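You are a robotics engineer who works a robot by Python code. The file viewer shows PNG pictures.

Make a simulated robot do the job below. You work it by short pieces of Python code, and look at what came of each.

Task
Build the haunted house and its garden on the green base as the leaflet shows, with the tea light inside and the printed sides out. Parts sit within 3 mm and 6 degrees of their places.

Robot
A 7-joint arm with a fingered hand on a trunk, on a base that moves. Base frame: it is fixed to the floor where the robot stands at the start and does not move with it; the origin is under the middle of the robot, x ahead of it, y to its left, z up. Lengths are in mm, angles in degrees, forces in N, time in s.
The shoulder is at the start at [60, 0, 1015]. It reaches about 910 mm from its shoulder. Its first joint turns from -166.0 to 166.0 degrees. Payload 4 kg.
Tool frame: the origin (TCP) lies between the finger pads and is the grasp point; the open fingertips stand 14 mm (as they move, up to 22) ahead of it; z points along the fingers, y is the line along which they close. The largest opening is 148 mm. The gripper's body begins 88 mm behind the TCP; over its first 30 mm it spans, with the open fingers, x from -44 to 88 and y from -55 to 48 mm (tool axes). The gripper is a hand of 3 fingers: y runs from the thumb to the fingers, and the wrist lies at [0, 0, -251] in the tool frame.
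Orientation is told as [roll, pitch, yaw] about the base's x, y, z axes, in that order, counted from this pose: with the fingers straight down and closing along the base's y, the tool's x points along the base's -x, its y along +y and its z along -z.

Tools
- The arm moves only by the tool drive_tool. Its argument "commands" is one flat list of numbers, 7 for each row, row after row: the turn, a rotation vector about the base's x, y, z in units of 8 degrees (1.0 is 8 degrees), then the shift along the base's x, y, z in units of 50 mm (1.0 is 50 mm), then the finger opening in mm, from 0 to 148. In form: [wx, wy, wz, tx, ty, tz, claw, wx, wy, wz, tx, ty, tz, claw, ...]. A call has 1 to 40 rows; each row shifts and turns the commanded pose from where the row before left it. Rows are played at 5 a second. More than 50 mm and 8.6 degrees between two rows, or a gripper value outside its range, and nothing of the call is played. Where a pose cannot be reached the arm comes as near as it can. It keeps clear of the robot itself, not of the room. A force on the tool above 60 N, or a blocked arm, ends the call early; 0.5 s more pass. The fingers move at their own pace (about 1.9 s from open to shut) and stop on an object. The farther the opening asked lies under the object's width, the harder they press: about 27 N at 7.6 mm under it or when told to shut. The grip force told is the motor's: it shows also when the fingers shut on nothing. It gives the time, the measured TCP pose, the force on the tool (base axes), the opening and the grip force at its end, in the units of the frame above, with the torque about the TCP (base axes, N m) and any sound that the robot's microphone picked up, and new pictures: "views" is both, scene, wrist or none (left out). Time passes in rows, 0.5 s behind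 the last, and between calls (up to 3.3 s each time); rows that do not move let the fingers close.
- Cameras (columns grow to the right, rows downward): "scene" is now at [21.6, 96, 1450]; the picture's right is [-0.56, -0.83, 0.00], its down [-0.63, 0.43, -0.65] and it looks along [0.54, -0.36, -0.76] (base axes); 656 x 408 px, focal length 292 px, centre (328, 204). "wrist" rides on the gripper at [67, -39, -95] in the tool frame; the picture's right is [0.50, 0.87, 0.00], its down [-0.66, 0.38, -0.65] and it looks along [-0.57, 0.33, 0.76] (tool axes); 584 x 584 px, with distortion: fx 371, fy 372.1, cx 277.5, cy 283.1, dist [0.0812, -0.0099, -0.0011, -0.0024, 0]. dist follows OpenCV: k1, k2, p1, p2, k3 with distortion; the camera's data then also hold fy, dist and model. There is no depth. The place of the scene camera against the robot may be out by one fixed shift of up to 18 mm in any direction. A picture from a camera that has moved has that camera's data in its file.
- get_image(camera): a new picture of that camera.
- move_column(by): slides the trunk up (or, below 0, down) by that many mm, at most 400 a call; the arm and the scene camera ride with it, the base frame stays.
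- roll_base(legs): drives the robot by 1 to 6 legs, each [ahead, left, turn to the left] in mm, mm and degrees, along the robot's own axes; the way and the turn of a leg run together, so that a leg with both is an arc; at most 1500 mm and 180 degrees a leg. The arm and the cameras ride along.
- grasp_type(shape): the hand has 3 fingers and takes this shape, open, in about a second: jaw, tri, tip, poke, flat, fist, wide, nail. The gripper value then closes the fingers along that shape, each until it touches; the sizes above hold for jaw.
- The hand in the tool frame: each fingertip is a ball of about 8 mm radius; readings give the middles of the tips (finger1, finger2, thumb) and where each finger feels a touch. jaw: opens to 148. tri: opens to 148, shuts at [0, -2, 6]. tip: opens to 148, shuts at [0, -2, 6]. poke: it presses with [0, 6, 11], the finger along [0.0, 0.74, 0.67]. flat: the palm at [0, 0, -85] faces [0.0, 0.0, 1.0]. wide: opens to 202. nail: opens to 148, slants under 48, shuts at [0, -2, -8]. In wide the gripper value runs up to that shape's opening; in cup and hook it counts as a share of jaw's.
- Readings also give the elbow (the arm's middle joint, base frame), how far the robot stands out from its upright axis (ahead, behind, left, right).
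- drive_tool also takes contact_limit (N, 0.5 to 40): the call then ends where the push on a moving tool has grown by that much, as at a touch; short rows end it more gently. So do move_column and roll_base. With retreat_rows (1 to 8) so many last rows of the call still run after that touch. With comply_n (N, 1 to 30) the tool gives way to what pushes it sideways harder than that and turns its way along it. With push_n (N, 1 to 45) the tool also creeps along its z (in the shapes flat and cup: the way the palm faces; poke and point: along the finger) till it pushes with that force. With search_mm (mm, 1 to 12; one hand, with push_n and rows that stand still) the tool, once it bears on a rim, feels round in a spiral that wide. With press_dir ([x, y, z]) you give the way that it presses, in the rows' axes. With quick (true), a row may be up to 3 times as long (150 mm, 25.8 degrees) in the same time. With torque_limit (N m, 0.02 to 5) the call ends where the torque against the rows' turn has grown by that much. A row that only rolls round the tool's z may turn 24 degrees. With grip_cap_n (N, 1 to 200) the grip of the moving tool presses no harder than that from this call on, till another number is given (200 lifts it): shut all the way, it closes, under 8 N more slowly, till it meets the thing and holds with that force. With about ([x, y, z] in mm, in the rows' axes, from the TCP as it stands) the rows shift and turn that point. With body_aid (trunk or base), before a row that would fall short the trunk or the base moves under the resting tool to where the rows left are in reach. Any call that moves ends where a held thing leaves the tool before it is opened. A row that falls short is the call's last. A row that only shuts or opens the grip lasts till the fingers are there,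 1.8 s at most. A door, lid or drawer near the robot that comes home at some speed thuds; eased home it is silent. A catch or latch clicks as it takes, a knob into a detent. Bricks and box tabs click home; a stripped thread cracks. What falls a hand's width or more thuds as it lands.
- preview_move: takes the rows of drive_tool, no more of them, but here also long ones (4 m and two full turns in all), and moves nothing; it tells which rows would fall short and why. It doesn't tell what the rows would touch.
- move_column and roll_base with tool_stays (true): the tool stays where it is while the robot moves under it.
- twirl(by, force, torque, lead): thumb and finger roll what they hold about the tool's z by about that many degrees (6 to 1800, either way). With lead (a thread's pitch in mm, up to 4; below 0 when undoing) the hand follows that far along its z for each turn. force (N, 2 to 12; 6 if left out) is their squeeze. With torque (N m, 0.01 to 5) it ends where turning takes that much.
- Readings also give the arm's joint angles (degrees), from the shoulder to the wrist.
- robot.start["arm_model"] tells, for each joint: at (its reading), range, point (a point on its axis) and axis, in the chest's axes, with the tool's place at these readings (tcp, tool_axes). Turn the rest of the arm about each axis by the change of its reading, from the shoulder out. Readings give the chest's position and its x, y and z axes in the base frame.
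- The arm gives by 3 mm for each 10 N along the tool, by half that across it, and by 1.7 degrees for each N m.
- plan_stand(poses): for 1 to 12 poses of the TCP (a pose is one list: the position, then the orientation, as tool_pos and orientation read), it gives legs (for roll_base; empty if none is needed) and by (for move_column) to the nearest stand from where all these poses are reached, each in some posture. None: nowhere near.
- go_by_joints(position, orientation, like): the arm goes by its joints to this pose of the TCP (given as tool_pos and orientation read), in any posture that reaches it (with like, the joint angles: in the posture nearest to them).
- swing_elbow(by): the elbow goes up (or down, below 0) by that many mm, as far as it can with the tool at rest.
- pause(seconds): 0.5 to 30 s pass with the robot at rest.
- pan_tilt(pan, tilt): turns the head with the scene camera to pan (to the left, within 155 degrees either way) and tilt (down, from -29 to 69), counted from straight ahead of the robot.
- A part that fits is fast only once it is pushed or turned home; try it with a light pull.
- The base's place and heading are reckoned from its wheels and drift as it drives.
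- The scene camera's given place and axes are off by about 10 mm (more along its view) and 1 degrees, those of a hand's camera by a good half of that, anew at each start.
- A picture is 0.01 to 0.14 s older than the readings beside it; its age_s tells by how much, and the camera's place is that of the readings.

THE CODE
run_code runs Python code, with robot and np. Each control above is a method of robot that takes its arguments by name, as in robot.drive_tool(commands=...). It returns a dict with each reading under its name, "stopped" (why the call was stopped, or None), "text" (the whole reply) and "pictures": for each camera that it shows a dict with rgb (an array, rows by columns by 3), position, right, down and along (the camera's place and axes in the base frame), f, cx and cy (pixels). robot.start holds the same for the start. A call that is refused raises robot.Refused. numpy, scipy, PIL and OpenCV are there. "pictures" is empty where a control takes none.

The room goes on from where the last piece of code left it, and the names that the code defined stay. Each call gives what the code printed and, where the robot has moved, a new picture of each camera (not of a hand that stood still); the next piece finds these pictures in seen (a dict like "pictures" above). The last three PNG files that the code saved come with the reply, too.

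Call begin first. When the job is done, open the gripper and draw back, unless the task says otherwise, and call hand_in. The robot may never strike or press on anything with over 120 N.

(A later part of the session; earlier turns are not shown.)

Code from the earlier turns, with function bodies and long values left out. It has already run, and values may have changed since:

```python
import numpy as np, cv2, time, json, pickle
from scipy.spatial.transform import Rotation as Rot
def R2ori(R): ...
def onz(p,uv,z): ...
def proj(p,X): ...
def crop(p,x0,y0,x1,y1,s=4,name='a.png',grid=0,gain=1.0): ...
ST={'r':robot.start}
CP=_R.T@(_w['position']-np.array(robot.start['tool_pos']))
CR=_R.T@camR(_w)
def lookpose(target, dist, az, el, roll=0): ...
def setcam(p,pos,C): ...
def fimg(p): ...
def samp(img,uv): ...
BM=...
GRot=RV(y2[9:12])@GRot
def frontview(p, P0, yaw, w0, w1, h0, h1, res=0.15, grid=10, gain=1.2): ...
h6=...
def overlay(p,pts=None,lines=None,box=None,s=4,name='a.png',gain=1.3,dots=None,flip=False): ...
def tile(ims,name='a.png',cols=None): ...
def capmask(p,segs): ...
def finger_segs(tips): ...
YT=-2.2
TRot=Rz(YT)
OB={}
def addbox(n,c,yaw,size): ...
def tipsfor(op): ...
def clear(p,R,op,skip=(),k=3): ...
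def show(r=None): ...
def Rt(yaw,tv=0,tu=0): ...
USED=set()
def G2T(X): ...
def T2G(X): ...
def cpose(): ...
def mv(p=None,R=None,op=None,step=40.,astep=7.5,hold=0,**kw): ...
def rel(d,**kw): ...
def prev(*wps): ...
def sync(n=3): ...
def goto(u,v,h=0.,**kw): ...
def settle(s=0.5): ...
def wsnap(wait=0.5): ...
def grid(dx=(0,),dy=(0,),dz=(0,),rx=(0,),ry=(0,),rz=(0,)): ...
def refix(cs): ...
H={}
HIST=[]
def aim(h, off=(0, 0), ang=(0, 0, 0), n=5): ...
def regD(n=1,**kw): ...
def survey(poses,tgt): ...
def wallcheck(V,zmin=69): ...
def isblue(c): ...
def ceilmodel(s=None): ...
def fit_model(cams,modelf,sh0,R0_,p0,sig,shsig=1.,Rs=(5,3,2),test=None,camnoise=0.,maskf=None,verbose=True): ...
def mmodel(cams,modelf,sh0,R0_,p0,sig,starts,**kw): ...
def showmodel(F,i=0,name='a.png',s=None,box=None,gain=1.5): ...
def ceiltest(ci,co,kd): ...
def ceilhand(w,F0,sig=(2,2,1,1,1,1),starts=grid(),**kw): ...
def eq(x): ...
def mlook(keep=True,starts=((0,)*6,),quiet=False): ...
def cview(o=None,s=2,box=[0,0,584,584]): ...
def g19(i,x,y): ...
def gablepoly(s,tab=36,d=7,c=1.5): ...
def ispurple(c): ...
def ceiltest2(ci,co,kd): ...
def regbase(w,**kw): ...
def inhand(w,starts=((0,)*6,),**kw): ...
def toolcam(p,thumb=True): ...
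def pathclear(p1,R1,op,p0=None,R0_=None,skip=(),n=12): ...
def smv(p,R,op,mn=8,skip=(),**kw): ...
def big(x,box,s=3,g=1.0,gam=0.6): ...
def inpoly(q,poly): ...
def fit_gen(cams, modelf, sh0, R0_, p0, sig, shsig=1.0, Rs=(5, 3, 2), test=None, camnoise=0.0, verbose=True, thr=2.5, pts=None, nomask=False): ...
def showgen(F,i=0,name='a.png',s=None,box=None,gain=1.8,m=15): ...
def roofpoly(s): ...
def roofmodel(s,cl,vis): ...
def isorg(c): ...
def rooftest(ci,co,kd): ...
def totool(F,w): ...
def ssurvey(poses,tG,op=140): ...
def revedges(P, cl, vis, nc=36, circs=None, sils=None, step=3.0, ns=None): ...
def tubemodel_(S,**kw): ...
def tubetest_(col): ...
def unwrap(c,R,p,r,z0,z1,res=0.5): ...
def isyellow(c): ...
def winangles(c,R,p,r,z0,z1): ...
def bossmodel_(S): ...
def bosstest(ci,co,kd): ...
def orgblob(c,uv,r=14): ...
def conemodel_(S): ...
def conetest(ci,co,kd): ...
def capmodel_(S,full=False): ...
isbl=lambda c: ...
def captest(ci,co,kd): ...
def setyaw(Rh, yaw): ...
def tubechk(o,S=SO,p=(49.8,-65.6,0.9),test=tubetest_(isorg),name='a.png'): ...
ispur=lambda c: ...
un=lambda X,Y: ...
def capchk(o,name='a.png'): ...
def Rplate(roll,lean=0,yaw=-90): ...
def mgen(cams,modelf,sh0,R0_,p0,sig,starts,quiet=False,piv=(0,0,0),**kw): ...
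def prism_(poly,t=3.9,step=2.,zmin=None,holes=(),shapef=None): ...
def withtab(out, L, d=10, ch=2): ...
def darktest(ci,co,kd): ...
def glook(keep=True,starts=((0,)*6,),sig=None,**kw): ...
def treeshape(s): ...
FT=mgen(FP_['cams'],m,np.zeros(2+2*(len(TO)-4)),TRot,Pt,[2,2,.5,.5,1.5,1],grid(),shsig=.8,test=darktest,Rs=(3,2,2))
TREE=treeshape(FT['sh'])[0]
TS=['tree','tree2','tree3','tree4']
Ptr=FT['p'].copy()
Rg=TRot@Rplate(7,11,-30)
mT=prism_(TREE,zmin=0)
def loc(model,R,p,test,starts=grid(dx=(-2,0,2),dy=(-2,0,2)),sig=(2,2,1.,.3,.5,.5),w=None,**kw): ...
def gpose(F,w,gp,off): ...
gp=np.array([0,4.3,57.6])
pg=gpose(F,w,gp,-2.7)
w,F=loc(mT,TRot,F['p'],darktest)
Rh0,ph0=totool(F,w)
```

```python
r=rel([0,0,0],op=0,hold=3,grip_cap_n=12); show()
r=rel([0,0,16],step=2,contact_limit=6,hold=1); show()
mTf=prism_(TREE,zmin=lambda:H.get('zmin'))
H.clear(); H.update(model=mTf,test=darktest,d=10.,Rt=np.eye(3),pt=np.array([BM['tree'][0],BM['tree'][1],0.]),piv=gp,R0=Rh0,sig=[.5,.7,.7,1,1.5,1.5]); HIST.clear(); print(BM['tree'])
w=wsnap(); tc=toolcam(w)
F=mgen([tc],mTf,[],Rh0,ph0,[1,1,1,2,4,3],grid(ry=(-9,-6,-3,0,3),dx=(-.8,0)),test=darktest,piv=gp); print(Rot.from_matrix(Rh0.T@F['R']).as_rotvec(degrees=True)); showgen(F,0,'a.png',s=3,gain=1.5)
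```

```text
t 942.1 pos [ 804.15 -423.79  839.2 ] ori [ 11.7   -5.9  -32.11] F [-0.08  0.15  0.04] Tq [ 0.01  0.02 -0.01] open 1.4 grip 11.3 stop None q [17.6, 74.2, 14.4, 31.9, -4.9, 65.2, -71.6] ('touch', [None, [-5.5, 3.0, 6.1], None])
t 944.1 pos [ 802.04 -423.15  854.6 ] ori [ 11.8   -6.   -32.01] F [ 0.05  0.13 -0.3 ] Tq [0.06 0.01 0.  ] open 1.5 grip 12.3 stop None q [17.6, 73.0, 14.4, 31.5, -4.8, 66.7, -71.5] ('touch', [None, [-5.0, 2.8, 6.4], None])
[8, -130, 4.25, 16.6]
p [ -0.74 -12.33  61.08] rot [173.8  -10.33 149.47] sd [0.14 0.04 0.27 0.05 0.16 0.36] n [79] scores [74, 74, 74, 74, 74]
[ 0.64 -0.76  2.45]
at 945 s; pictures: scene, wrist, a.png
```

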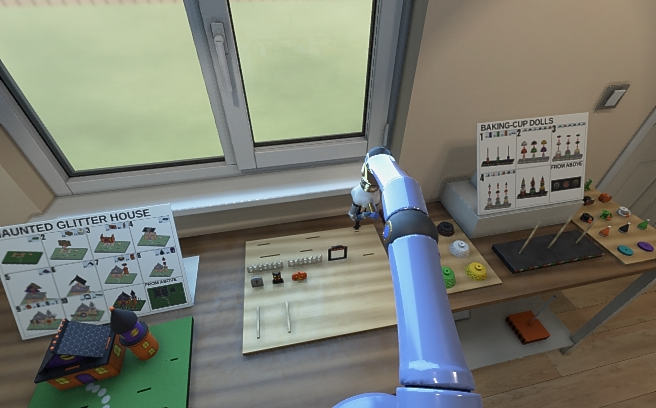

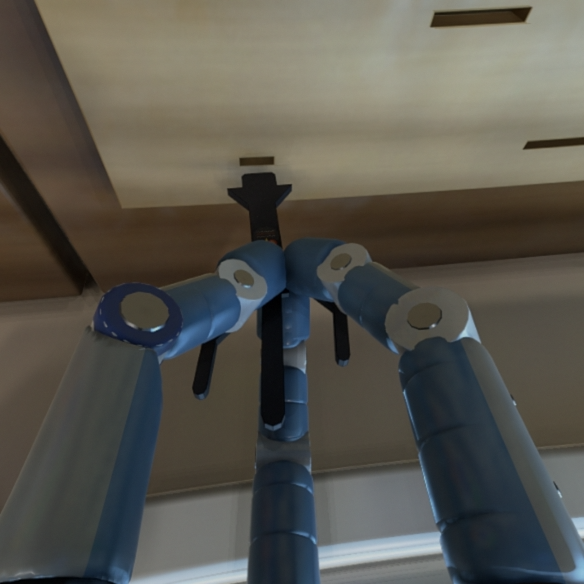

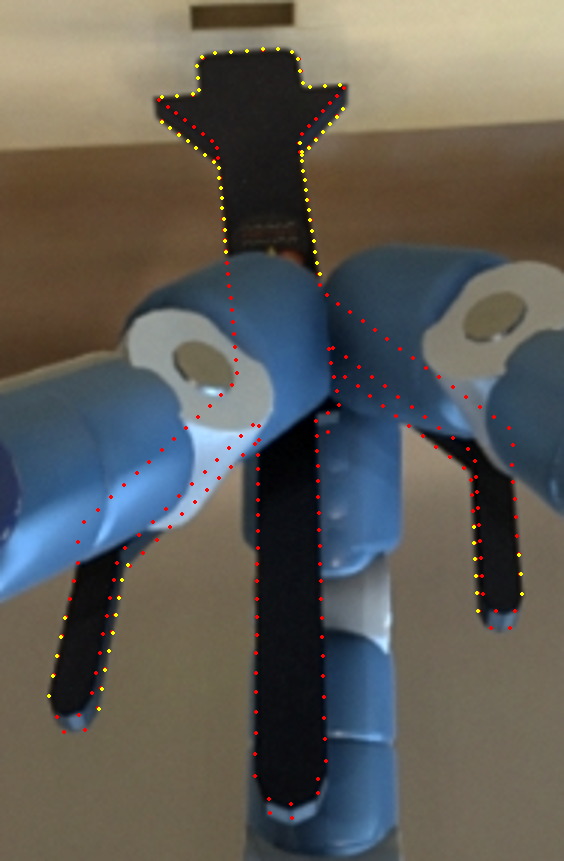

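```python
H['R'],H['p']=F['R'],F['p']
for n_ in TS: OB.pop(n_)
p=cpose()[0]; mv(p+[-30,10,60],step=10); mv([680,-330,960],step=20)
i0=h6.index('def capmask'); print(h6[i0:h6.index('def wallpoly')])
```

```text
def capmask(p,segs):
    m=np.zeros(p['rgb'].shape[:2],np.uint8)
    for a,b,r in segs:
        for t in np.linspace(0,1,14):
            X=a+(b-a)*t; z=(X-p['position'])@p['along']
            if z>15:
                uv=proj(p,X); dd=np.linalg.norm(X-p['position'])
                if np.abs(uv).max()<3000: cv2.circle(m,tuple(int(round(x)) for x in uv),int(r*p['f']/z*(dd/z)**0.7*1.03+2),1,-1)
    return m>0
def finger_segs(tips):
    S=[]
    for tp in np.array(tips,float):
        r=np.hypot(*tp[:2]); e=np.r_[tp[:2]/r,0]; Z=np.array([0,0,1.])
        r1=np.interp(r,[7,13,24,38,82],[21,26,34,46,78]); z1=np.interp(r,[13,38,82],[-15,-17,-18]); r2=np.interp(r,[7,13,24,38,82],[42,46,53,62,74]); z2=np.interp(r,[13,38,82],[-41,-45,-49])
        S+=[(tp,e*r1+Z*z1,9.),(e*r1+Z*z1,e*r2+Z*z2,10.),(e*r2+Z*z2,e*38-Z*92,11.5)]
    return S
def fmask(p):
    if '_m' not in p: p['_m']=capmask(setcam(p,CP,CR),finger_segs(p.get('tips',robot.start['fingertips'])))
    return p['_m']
at 948 s; pictures: scene, wrist
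```

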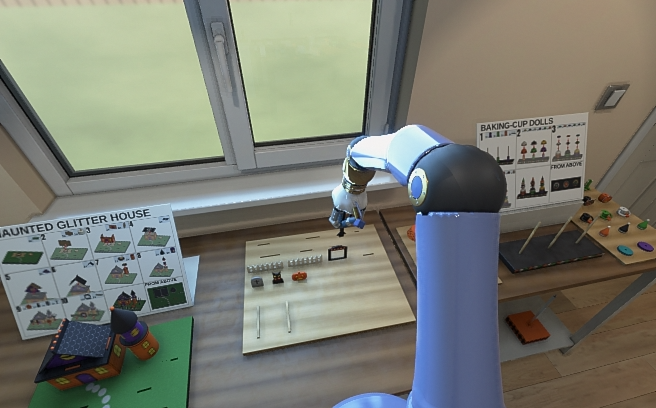

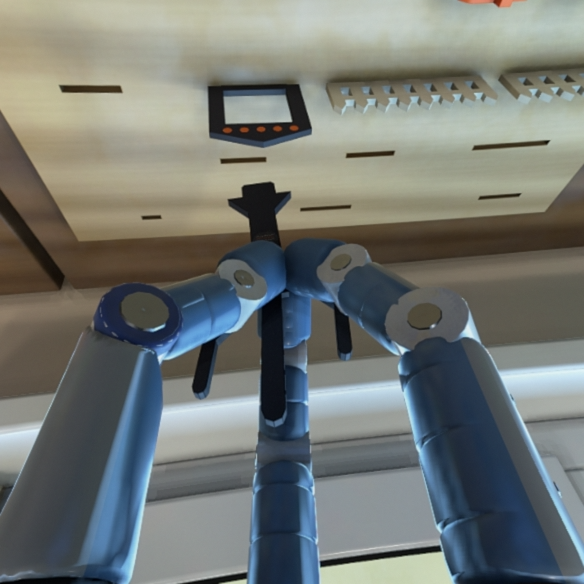

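```python
_toolcam0=toolcam
def toolcam(p,thumb=True):
    if H.get('front2'):
        q=setcam(p,CP,CR); q=dict(q); t=np.array(p['tips'],float); q['_m']=capmask(setcam(p,CP,CR),finger_segs(t[[0,2]])); return q
    return _toolcam0(p,thumb)
H['front2']=True
def darktest2(ci,co,kd): return (kd==0)&(ci.sum(1)<0.72*co.sum(1))&(ci[:,0]<ci[:,2]*1.3+4)&(ci[:,1]<ci[:,2]*1.25+4)&(ci.sum(1)<200)
H['test']=darktest2
def hfit(starts=grid(ry=(-6,-4,-2,0,2,4,6)),sig=(.7,.7,.7,2,4,3),name='a.png'):
    w=wsnap(); F=mgen([toolcam(w)],H['model'],[],H['R'],H['p'],sig,starts,test=H['test'],piv=H['piv'],quiet=True); H['R'],H['p']=F['R'],F['p']
    print('in hand: pivot',F['p']+F['R']@H['piv'],'rot',Rot.from_matrix(H['R0'].T@F['R']).as_rotvec(degrees=True),'sd',F['sd'],'sc',int(F['score']),len(F['E'][0][0]))
    if name: showgen(F,0,name,s=3,gain=1.5)
    return F
hfit()
Rd=GRot@H['R'].T; mv([500,20,950],Rd,step=25); hfit(); settle(6); hfit(); settle(6); F=hfit()
```

```text
in hand: pivot [-3.86  1.65  5.07] rot [ 0.25 -5.72  6.73] sd [0.15 0.02 0.16 0.03 0.11 0.27] sc 98 108
in hand: pivot [-3.95  1.68  5.27] rot [-0.14 -5.86  7.07] sd [0.12 0.02 0.14 0.04 0.09 0.24] sc 105 116
in hand: pivot [-3.96  1.68  5.27] rot [-0.15 -5.85  7.06] sd [0.12 0.02 0.14 0.04 0.09 0.24] sc 105 116
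in hand: pivot [-3.96  1.68  5.28] rot [-0.14 -5.86  7.09] sd [0.12 0.02 0.14 0.04 0.09 0.24] sc 105 116
at 966 s; pictures: scene, wrist, a.png
```

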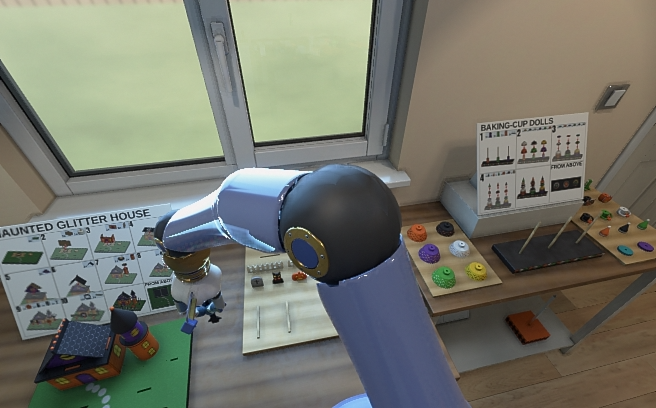

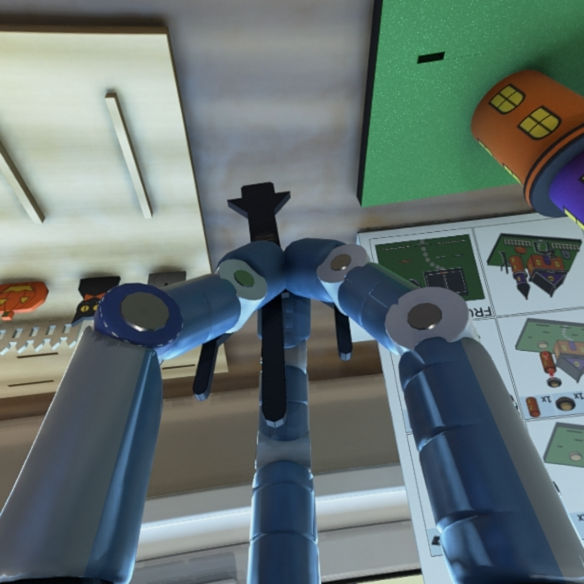

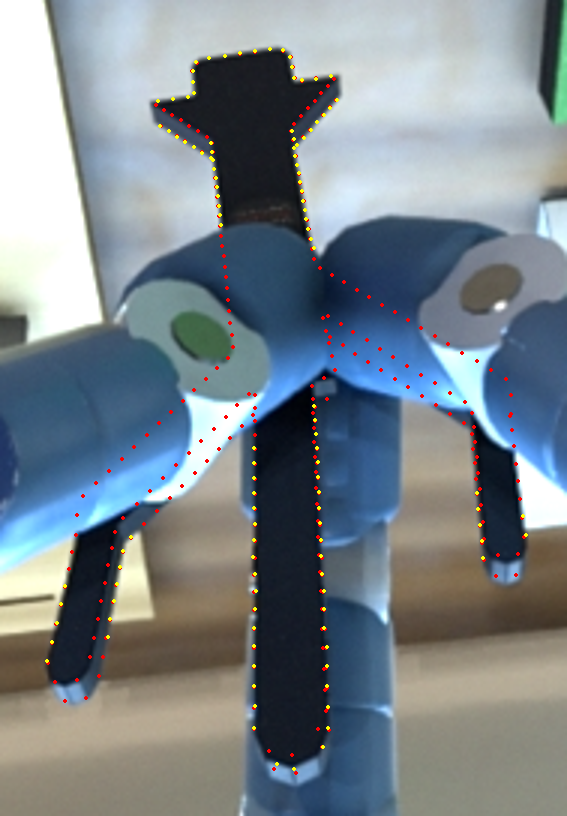

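```python
H['R0']=H['R'].copy(); H['sig']=[.3,.3,.3,.4,.6,.7]
Rd=GRot@H['R'].T; pd=G2T(H['pt'])-Rd@H['p']; print(R2ori(Rd),pd,[clear(pd+[0,0,z],Rd,24,['base'],2) for z in(0,20,40,60)])
smv(pd+[-10,-30,65],Rd,3,step=20); smv(pd+[0,0,38],Rd,3,step=10,hold=1)
mv(op=0)
o=glook(coarse=3)
def gview(o=None,s=6,r=70,name='a.png',L=None):
    o=o or H['last']; c=o['c']; u,v=proj(c,H['pt']+[0,0,6]).astype(int); box=[max(0,u-r),max(0,v-r),min(584,u+r),min(584,v+r)]; hl=(L or H['slot'])/2
    Ls=[(np.array([[-2.13,-hl,0],[2.13,-hl,0],[2.13,hl,0],[-2.13,hl,0],[-2.13,-hl,0]])@H['Rt'].T+H['pt'],(255,0,255))]
    F=o['F']; tile([overlay(c,lines=Ls,box=box,s=s,name=None,dots=[(proj(F['cams'][0],F['Xs'][0]),(255,0,0)),(F['E'][0][0],(255,255,0))]),crop(c,*box,s,None,gain=1.3)],name)
H['slot']=16.6; gview()
```

```text
[  8.57  -1.03 -32.94] [486.23 142.15 841.81] [[(20.7, 'coneT'), (21.9, 'coneT2')], [(27.9, 'coneT2'), (29.1, 'capT')], [(29.4, 'capT'), (33.2, 'coneT')], [(32.7, 'coneT'), (35.7, 'capT')]]
pos [ 2.57  0.73 28.64] ang [-0.77 -1.33  0.28] D [0.95 1.32 0.35] hand [-6.83 -9.85 61.57] [-0.76 -1.29  0.39] sc 36 nb 83 sd [0.35 0.31 0.23] F [-0.53 -0.05  0.18]
at 971 s; pictures: scene, wrist, a.png
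```

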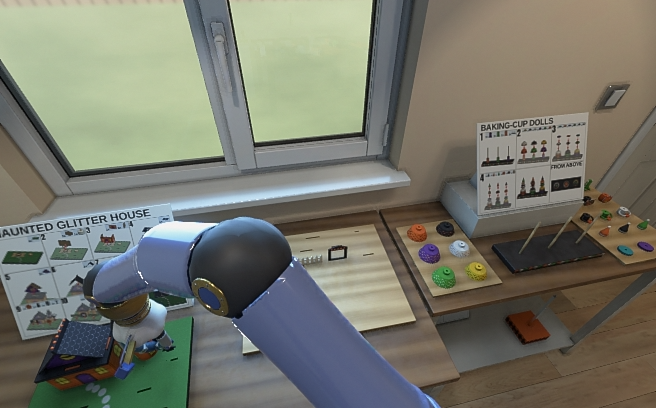

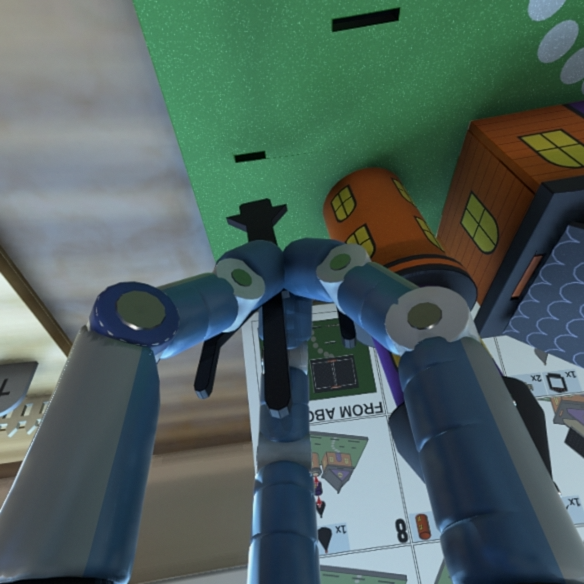

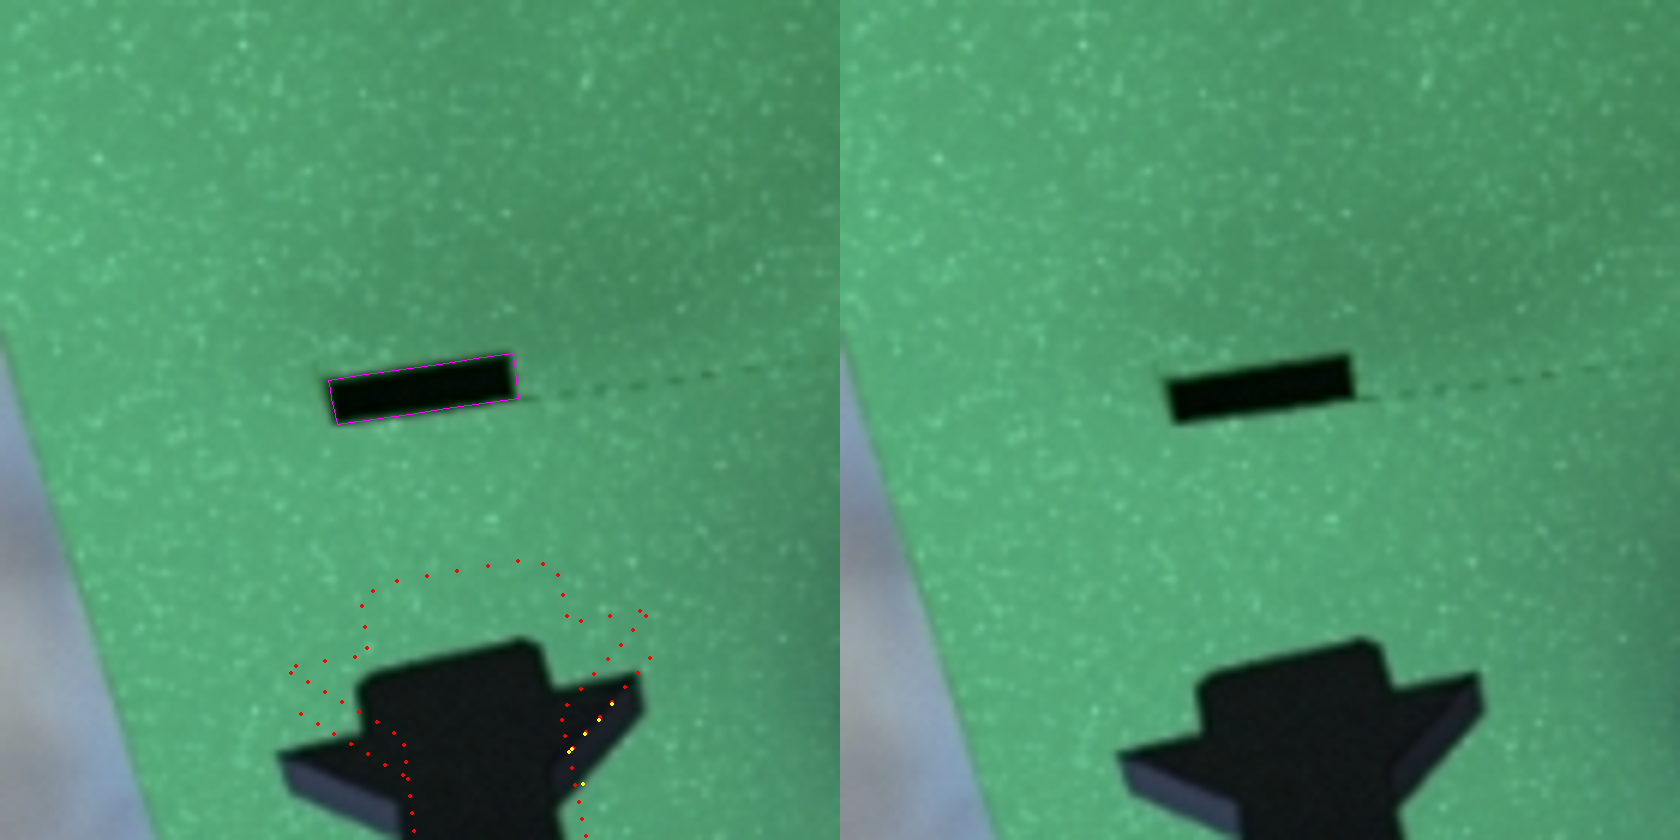

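```python
def smv(p,R,op=None,mn=8,skip=(),**kw):
    b=pathclear(p,R,ST['r']['opening'] if op is None else op,skip=skip)
    if b[0]<mn: raise RuntimeError(f'path too close {b}')
    return mv(p,R,op=op,**kw)
show(); print(ST['r']['fingertips'])
F=hfit(starts=grid(ry=(-9,-6,-3),rz=(0,5),dz=(0,-2)),sig=(1,1,1.5,3,4,4)); settle(4); F=hfit()
```

```text
t 970.5 pos [484.17 143.55 880.1 ] ori [  8.7   -1.1  -33.11] F [-0.53 -0.05  0.18] Tq [ 0.   -0.03  0.01] open 3.0 grip 12.1 stop None q [-41.1, 43.6, 14.0, 84.9, -13.9, 44.3, 2.7] ('touch', [[2.6, 2.1, 9.0], [-4.0, 1.6, 5.5], None])
[[5.7, 2.3, 5.0], [-8.4, 6.2, 6.6], [-1.1, -6.7, 4.8]]
in hand: pivot [-3.74  1.41  4.93] rot [-2.09 -7.41  3.23] sd [0.18 0.02 0.29 0.03 0.11 0.25] sc 94 105
in hand: pivot [-3.68  1.21  4.65] rot [-1.86 -7.31  3.16] sd [0.16 0.03 0.26 0.04 0.11 0.25] sc 91 107
at 976 s; pictures: scene, wrist, a.png
```

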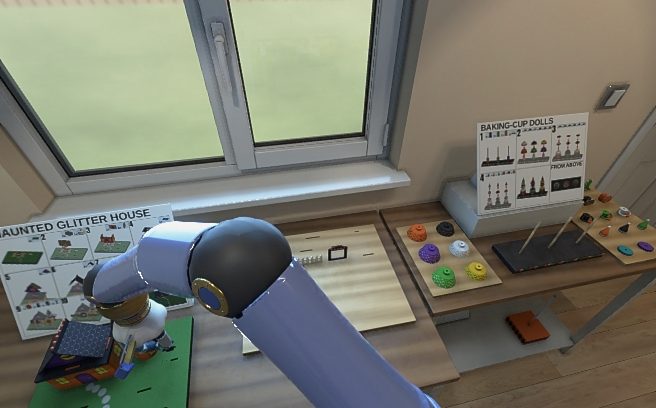

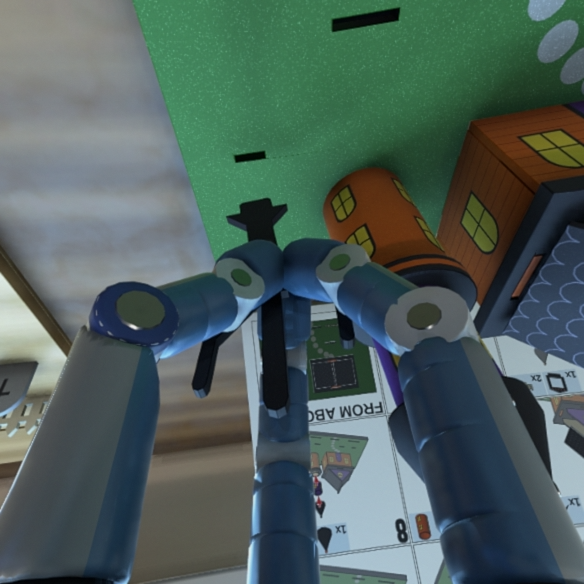

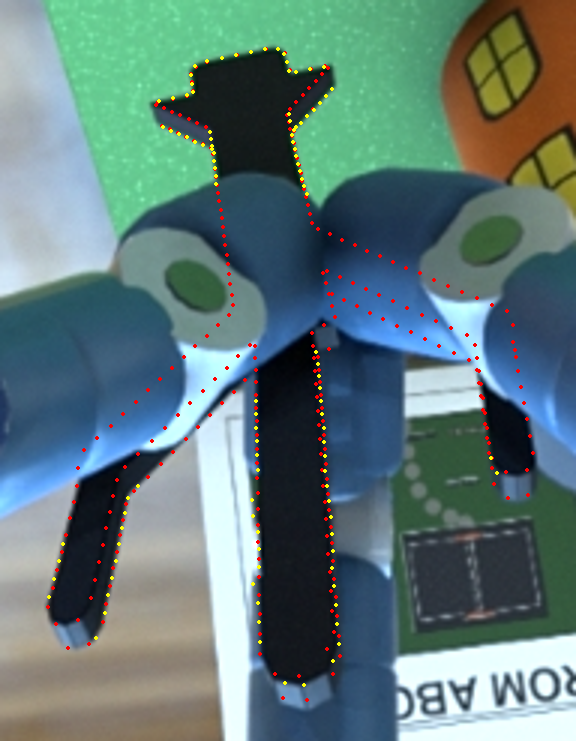

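```python
H['R0']=H['R'].copy(); H['sig']=[.3,.3,.3,.5,.8,.8]; HIST[:]=HIST[-1:]
p,R=aim(-10,n=1); print(R2ori(R),[clear(p+[0,0,z],R,22,['base'],2) for z in(0,20,40)])
for h in (26,14,6):
    p,R=aim(h,n=3); assert pathclear(p,R,3)[0]>8
    r=mv(p,R,step=6,astep=2,hold=1,contact_limit=2); o=glook(starts=grid(ry=(-2,0,2)))
    if r['stopped']: break
gview()
```

```text
[  5.54   5.92 -36.13] [[(16.7, 'coneT'), (18.5, 'coneT2')], [(23.9, 'coneT2'), (25.6, 'coneT3')], [(30.5, 'coneT'), (30.7, 'capT')]]
pos [ 1.71 -0.86 26.1 ] ang [-0.08 -0.37 -0.02] D [2.24 0.61 0.39] hand [-12.61  -7.75  60.97] [-0.26 -0.13  0.  ] sc 96 nb 89 sd [0.39 0.32 0.21] F [ 0.06 -0.2   0.26]
pos [ 0.44 -0.3  13.61] ang [ 0.02  0.16 -0.05] D [ 2.3   0.65 -0.15] hand [-12.57  -7.83  60.82] [-0.31 -0.11 -0.03] sc 96 nb 87 sd [0.32 0.28 0.19] F [ 0.26 -0.    0.27]
pos [-0.24 -0.44  6.7 ] ang [-0.03  0.28 -0.11] D [1.91 0.47 0.77] hand [-12.52  -7.87  60.69] [-0.3  -0.02 -0.1 ] sc 89 nb 78 sd [0.31 0.28 0.18] F [ 0.35  0.24 -0.07]
at 981 s; pictures: scene, wrist, a.png
```

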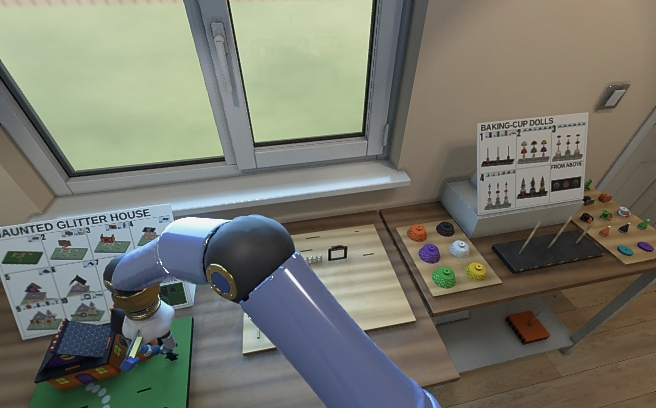

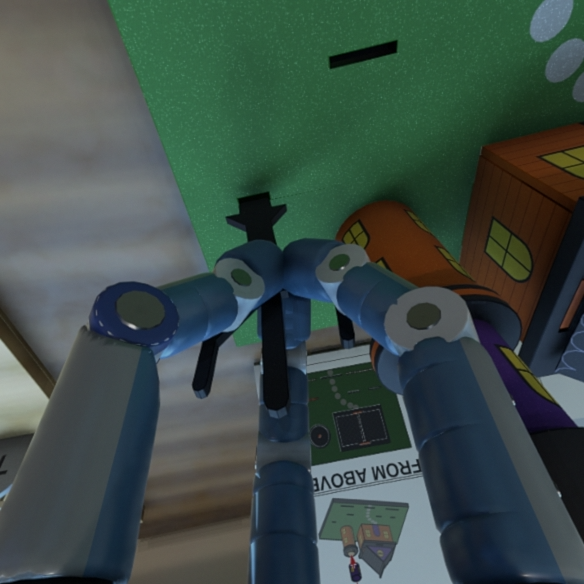

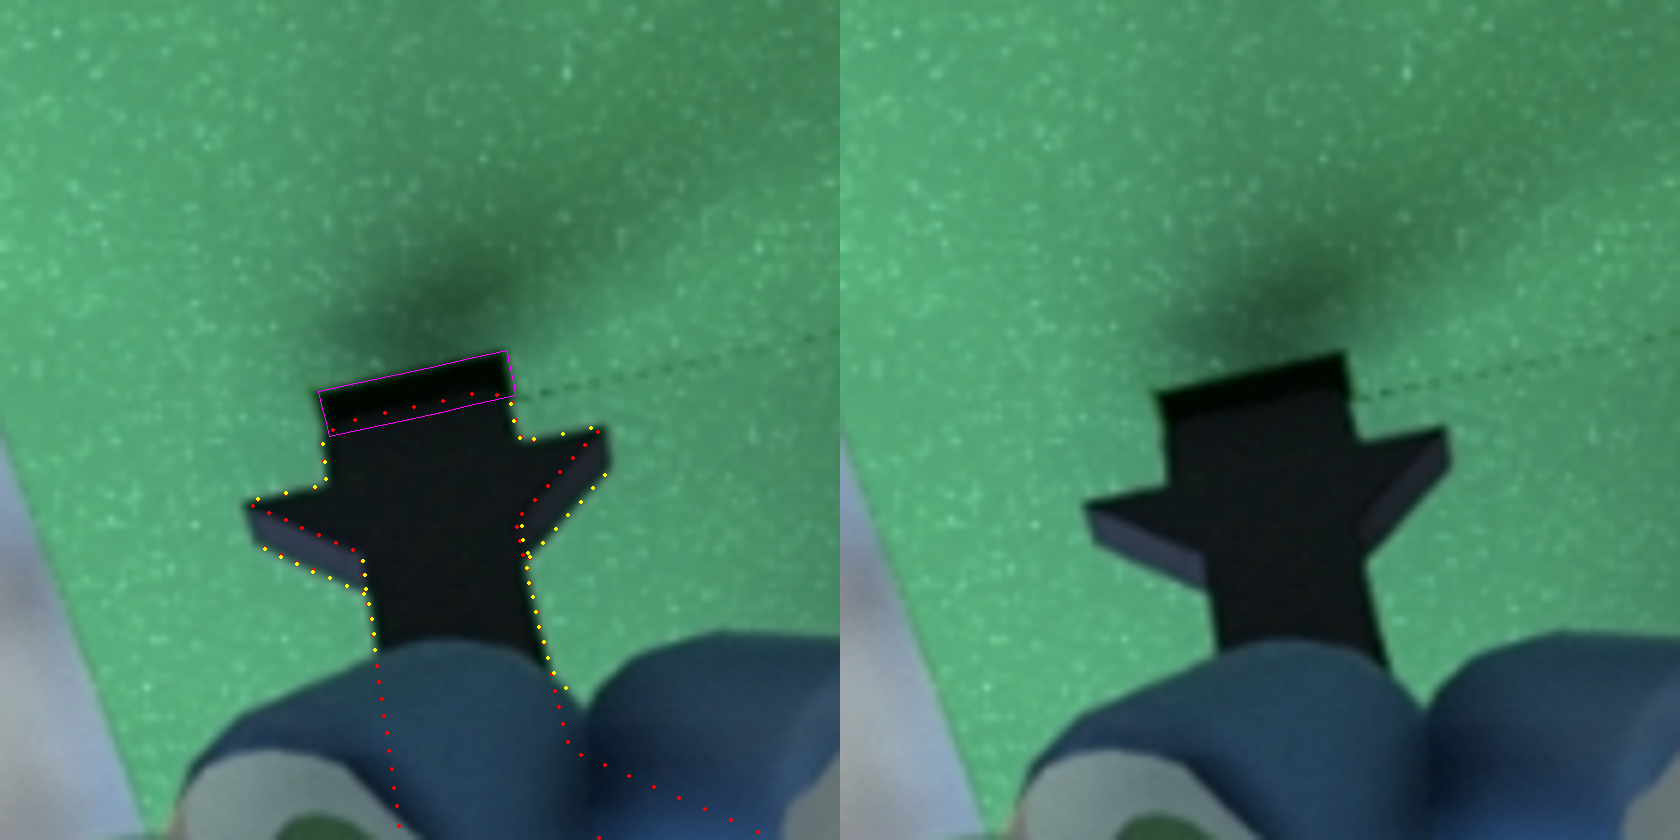

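```python
def ginsert(tries=5,depth=5,lim=1.5,off=(0,0)):
    for k in range(tries):
        H.pop('zmin',None); mv(*aim(1.8,off,n=4),step=3,astep=2,hold=1); o=glook(starts=grid(ry=(-1.5,0,1.5)))
        p,R=aim(-depth,off,n=4); p0=cpose()[0]; mv([p[0],p[1],p0[2]],step=3)
        r=mv(p,step=1,contact_limit=lim); H['zmin']=0; o=glook(keep=False,starts=grid(ry=(-1.5,0,1.5)))
        if o['tab'][2]<-2.6: print('IN at try',k+1); return True
        print('blocked'); rel([0,0,2.5],step=2)
    return False
def gseat(lim=2.5):
    z=H['last']['tab'][2]; r=rel([0,0,-(H['d']+z)-2.5],step=1,contact_limit=lim); o=glook(keep=False,starts=grid(ry=(-1.5,0,1.5))); return o['tab'][2]<-H['d']+1.2
ok=ginsert(tries=3); gview()
```

```text
pos [-0.04 -0.03  2.43] ang [-0.07  0.19 -0.01] D [2.11 0.81 1.02] hand [-12.54  -7.86  60.72] [-0.31 -0.08  0.02] sc 90 nb 69 sd [0.31 0.3  0.19] F [-0.16 -0.32 -0.1 ]
pos [-0.07 -0.14 -4.98] ang [-0.04  0.35 -0.05] D [2.55 0.57 0.36] hand [-12.44  -7.98  60.54] [-0.34  0.03 -0.  ] sc 85 nb 61 sd [0.26 0.31 0.2 ] F [0.13 0.02 0.14]
IN at try 1
at 984 s; pictures: scene, wrist, a.png
```

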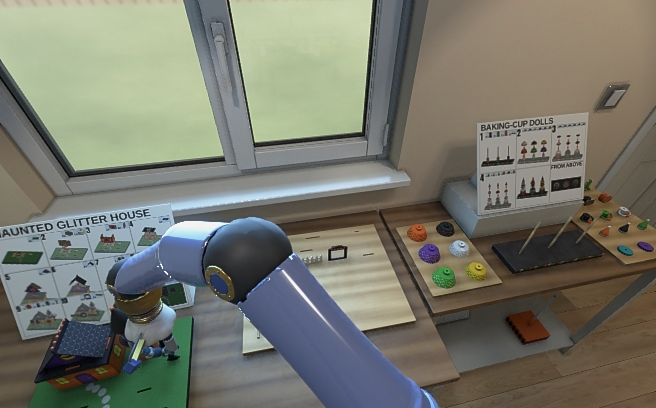

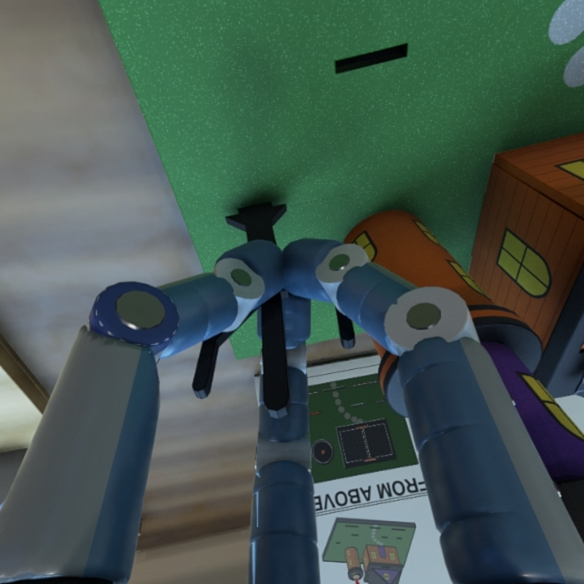

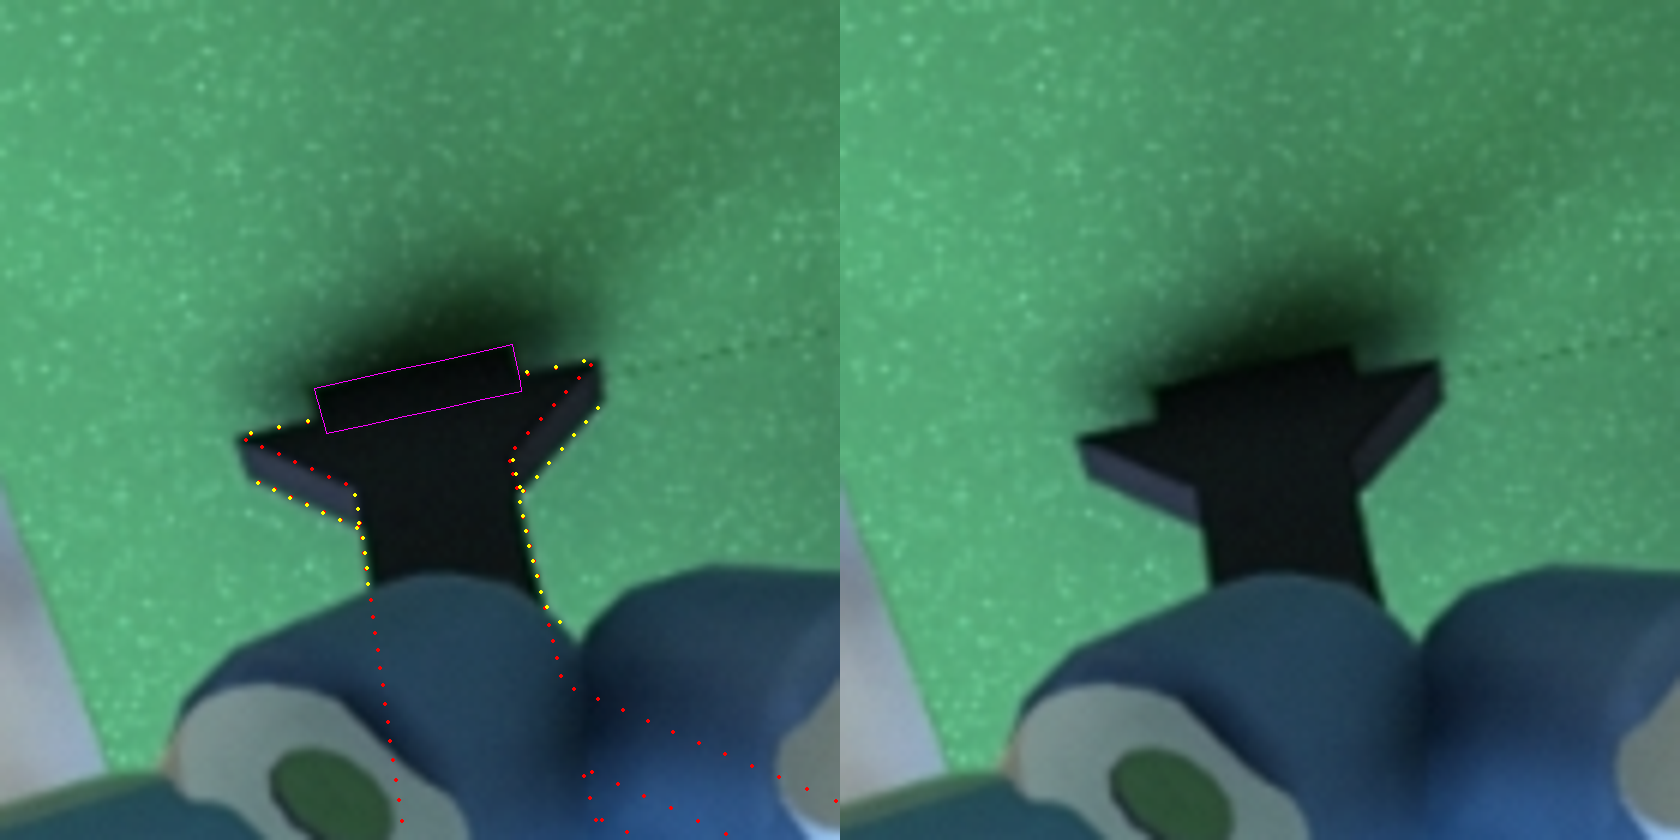

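```python
print(gseat()); o=H['last']
addbox('treeG',G2T([8,-130,0]),3.22,[4,30,12]); addbox('treeG2',G2T([8,-131,0]),3.22,[4,15,109]); addbox('treeG3',G2T([8,-131,45]),3.22,[4,54,53])
p=G2T(o['c']['tp']); R=GRot@o['c']['tR']
for op_ in (24,32,40,48):
    print(op_,[clear(p+[dx,0,z],R,op_,['base'],3) for dx,z in((0,0),(2,20),(2,45))])
```

```text
pos [ 0.14 -0.35 -9.92] ang [-0.19  0.29  0.22] D [ 2.64  0.53 -0.88] hand [-12.6   -8.03  60.61] [-0.49 -0.01  0.28] sc 84 nb 55 sd [0.26 0.31 0.2 ] F [-0.36 -0.4   1.22]
True
24 [[(-0.1, 'treeG3'), (6.0, 'treeG2'), (15.5, 'coneT')], [(-2.1, 'treeG3'), (4.0, 'treeG2'), (22.1, 'coneT2')], [(0.5, 'treeG3'), (4.0, 'treeG2'), (27.2, 'coneT')]]
32 [[(1.5, 'treeG3'), (9.0, 'treeG2'), (15.5, 'coneT')], [(-0.4, 'treeG3'), (7.0, 'treeG2'), (22.1, 'coneT2')], [(2.1, 'treeG3'), (7.0, 'treeG2'), (26.8, 'capT')]]
40 [[(4.2, 'treeG3'), (12.3, 'treeG2'), (15.5, 'coneT')], [(2.4, 'treeG3'), (10.5, 'treeG2'), (22.1, 'coneT2')], [(4.7, 'treeG3'), (10.5, 'treeG2'), (26.1, 'capT')]]
48 [[(7.4, 'treeG3'), (15.5, 'coneT'), (15.8, 'treeG2')], [(5.8, 'treeG3'), (14.1, 'treeG2'), (22.1, 'coneT2')], [(7.9, 'treeG3'), (14.1, 'treeG2'), (25.7, 'capT')]]
at 987 s; pictures: scene, wrist
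```

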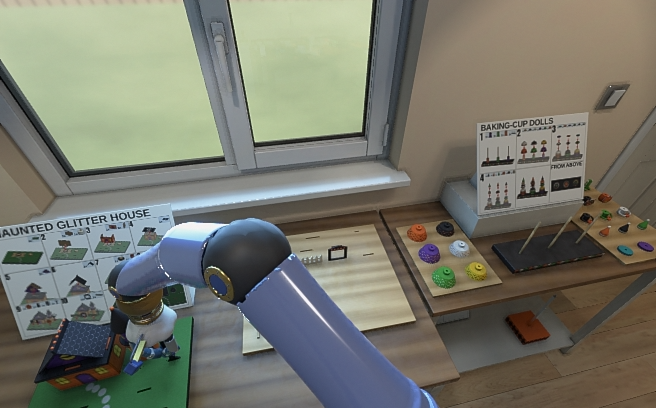

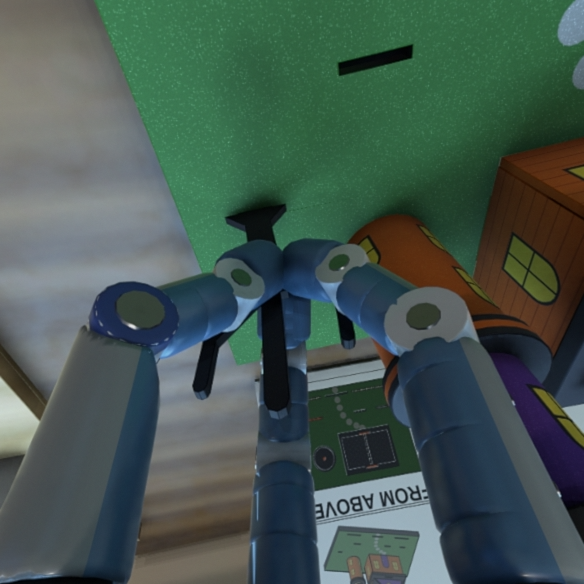

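```python
rel([0,0,0.3]); rel([0,0,0],op=52,hold=4); USED.add('tree'); rel([-3,0,0],step=3); r=rel([0,0,75],step=6,contact_limit=2,hold=1); show()
H.pop('front2'); w=wsnap(); c=regbase(w)
F=mgen([c],mT,[],np.eye(3),[8,-130,0],[1,1,1,1,2,1],grid(ry=(-2,0,2)),test=darktest2); showgen(F,0,'a.png',s=4,gain=1.4,m=30)
```

```text
t 993.9 pos [484.15 143.33 917.5 ] ori [  5.7    6.4  -36.31] F [0.23 0.75 0.9 ] Tq [ 0.03  0.03 -0.01] open 50.6 grip 0.0 stop None q [-35.7, 43.3, 18.5, 79.3, -7.2, 54.0, -0.7]
reg [ 1.6  -0.47  0.05 -0.08 -0.    0.08] sd [0.38 0.42 0.26 0.09 0.09 0.03] n [20, 39, 0, 28] med 0.10
p [   8.15 -129.74   -0.32] rot [ 0.09  0.1  -0.27] sd [0.14 0.05 0.32 0.05 0.07 0.14] n [159] scores [149, 148, 148]
at 994 s; pictures: scene, wrist, a.png
```

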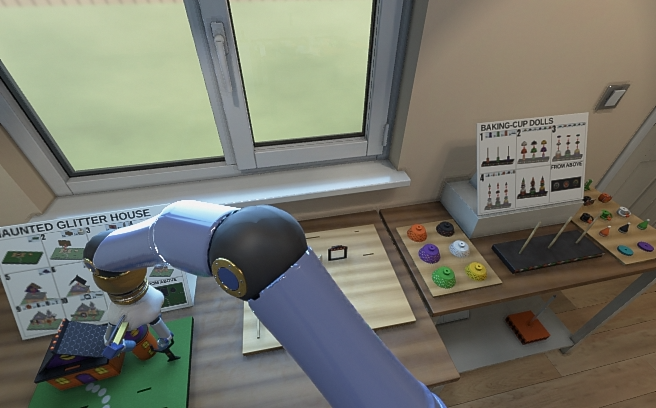

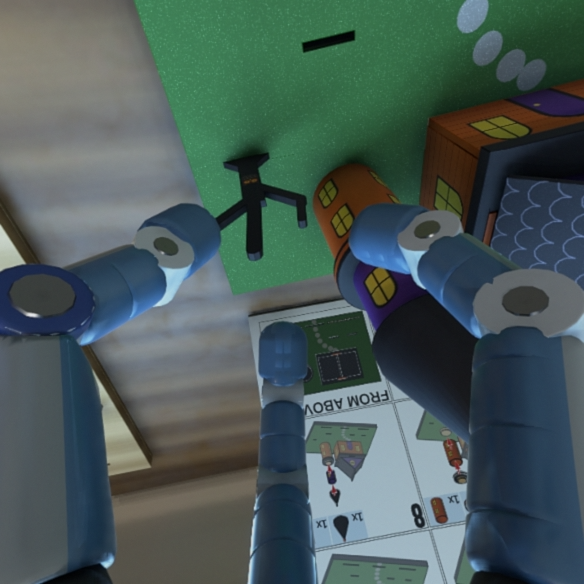

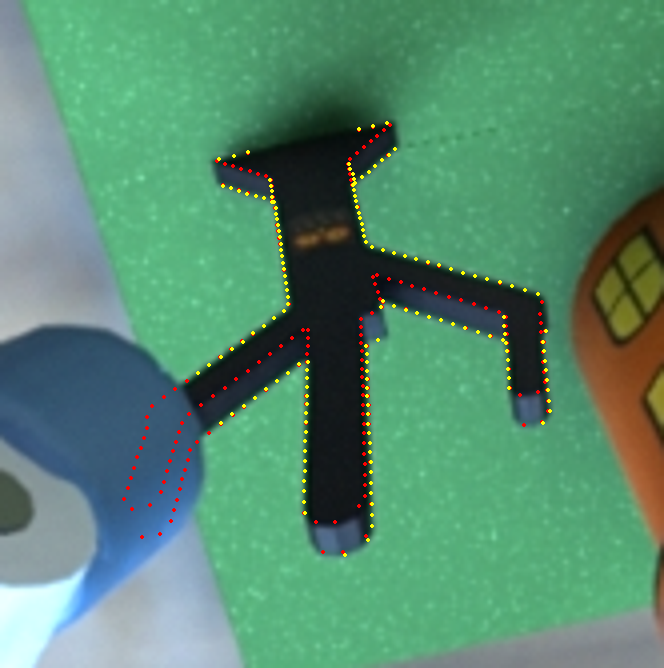

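```python
p,R=cpose(); smv(p+[-15,-40,25],R,step=15); smv([470,-100,980],Rt(-30,0)); smv([470,-260,980],Rt(-30,0),140); sync()
goto(20,-296); goto(20,-105); goto(56,-105); sync()
p,R=lookpose(G2T([-40,-20,0]),330,50,55); print(p,prev((p,R)),pathclear(p,R,140)); smv(p,R,mn=20)
w=wsnap(); c=regbase(w,coarse=8); refix([c]); w=wsnap(); c=regbase(w); print('D',c['tp']-T2G(w['cp']))
```

```text
base [  22.72 -294.17   -0.31] None
base [  17.48 -105.85    0.79] None
base [  53.74 -108.48    0.19] None
[362.49 159.56 943.57] every row is in reach (53.9, 'treeG2', np.float64(0.67))
reg [ 1.58  0.82 -0.41  0.04 -0.04  0.16] sd [0.27 0.25 0.24 0.05 0.06 0.02] n [163, 90, 0, 102] med 0.10
frame yaw 0.05 base now [  54.35 -107.92    0.24]
reg [ 0.96  0.03 -0.47  0.05 -0.04  0.09] sd [0.29 0.25 0.24 0.05 0.06 0.02] n [163, 85, 0, 101] med 0.10
D [ 0.   -0.08 -0.3 ]
at 1013 s; pictures: scene, wrist
```

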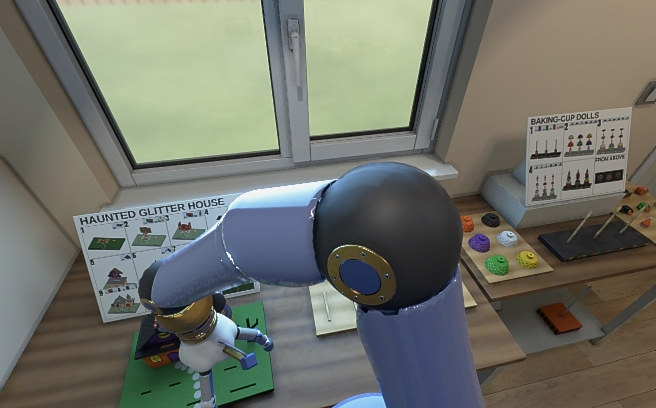

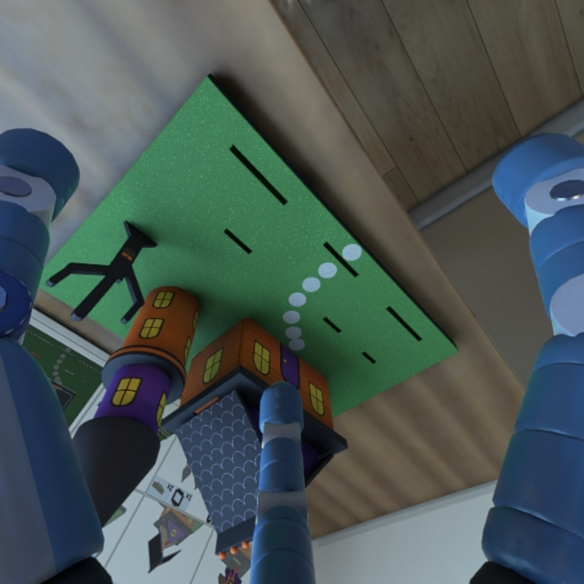

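```python
smv([400,0,950],Rt(-20,0),mn=20)
GPp=[]
for tg,dist,az,el in [([655,-130,800],240,-25,32),([655,-130,800],225,-2,25),([655,-135,800],240,25,35)]:
    p,R=lookpose(np.array(tg,float),dist,az,el); print(p,prev((p,R)),clear(p,R,140))
    smv(p,R); GPp.append(wsnap())
tile([big(x,(120,190,440,370),4,gam=.7) for x in GPp],'a.png',cols=1)
```

```text
[572.45 -88.9  859.24] every row is in reach [(38.9, 'cat'), (51.5, 'rail2'), (56.3, 'tray')]
[ 570.02 -124.67  841.22] every row is in reach [(29.8, 'cat'), (30.7, 'rail1'), (34.1, 'tray')]
[ 573.38 -170.45  863.98] every row is in reach [(39.0, 'cat'), (61.1, 'rail2'), (62.5, 'pump')]
at 1020 s; pictures: scene, wrist
```

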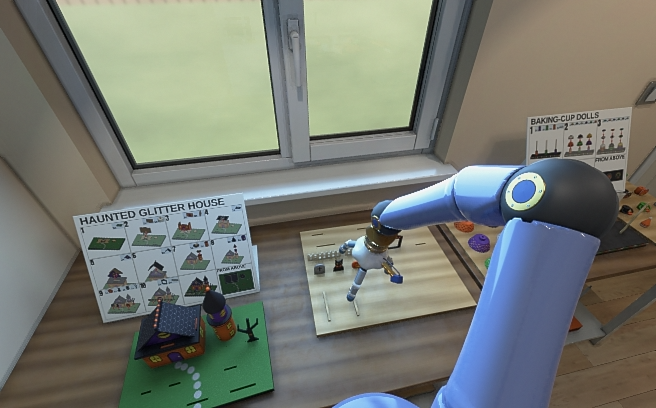

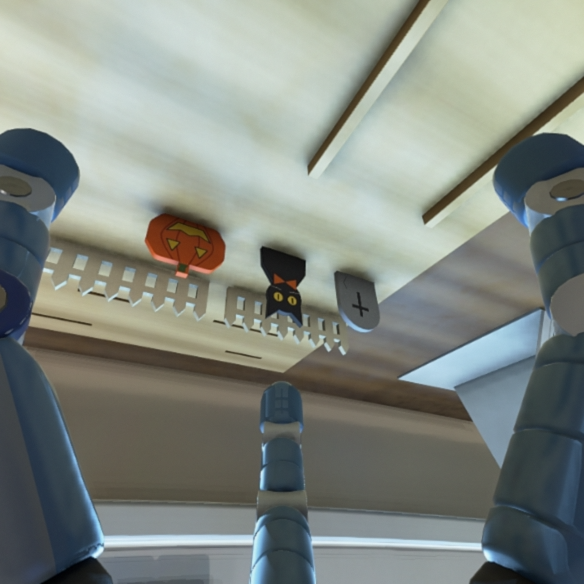

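```python
print(onz(GPp[1],(277.5,250),775.1))
big(GPp[1],(120,190,440,370),4,gam=.7).save('c.png')
# find the plane by matching the views
def planefit(cams,P0,w=22,h=36):
    best=[]
    for dx in np.arange(-8,8.1,.5):
        Y,Z=np.meshgrid(np.arange(-w,w,.7),np.arange(3,h,.7)); X=np.stack([0*Y+dx,Y,Z],-1).reshape(-1,3)@TRot.T+P0
        I=[samp(fimg(c),proj(c,X)) for c in cams]; I=[(a-a.mean(0))/a.std() for a in I]; best.append((sum(np.abs(I[i]-I[j]).mean() for i in range(len(I)) for j in range(i)),dx))
    return min(best)[1]
PL={}
for n_,P0,w_ in [('grave',[658,-71,775.2],14),('cat',[655.6,-131,775.2],14),('pump',[653,-195,775.2],18)]:
    dx=planefit(GPp,np.array(P0),w_,32); PL[n_]=np.array(P0)+TRot@[dx,0,0]; print(n_,dx,PL[n_])
tile([frontview(GPp[1],PL[n_],YT,-30,30,-5,60,res=0.095,grid=5,gain=1.4) for n_ in PL],'a.png')
```

```text
[ 662.77 -131.12  775.1 ]
grave -4.0 [654.   -70.85 775.2 ]
cat -3.0 [ 652.6  -130.88  775.2 ]
pump -4.0 [ 649.   -194.85  775.2 ]
at 1020 s; pictures: c.png, a.png
```

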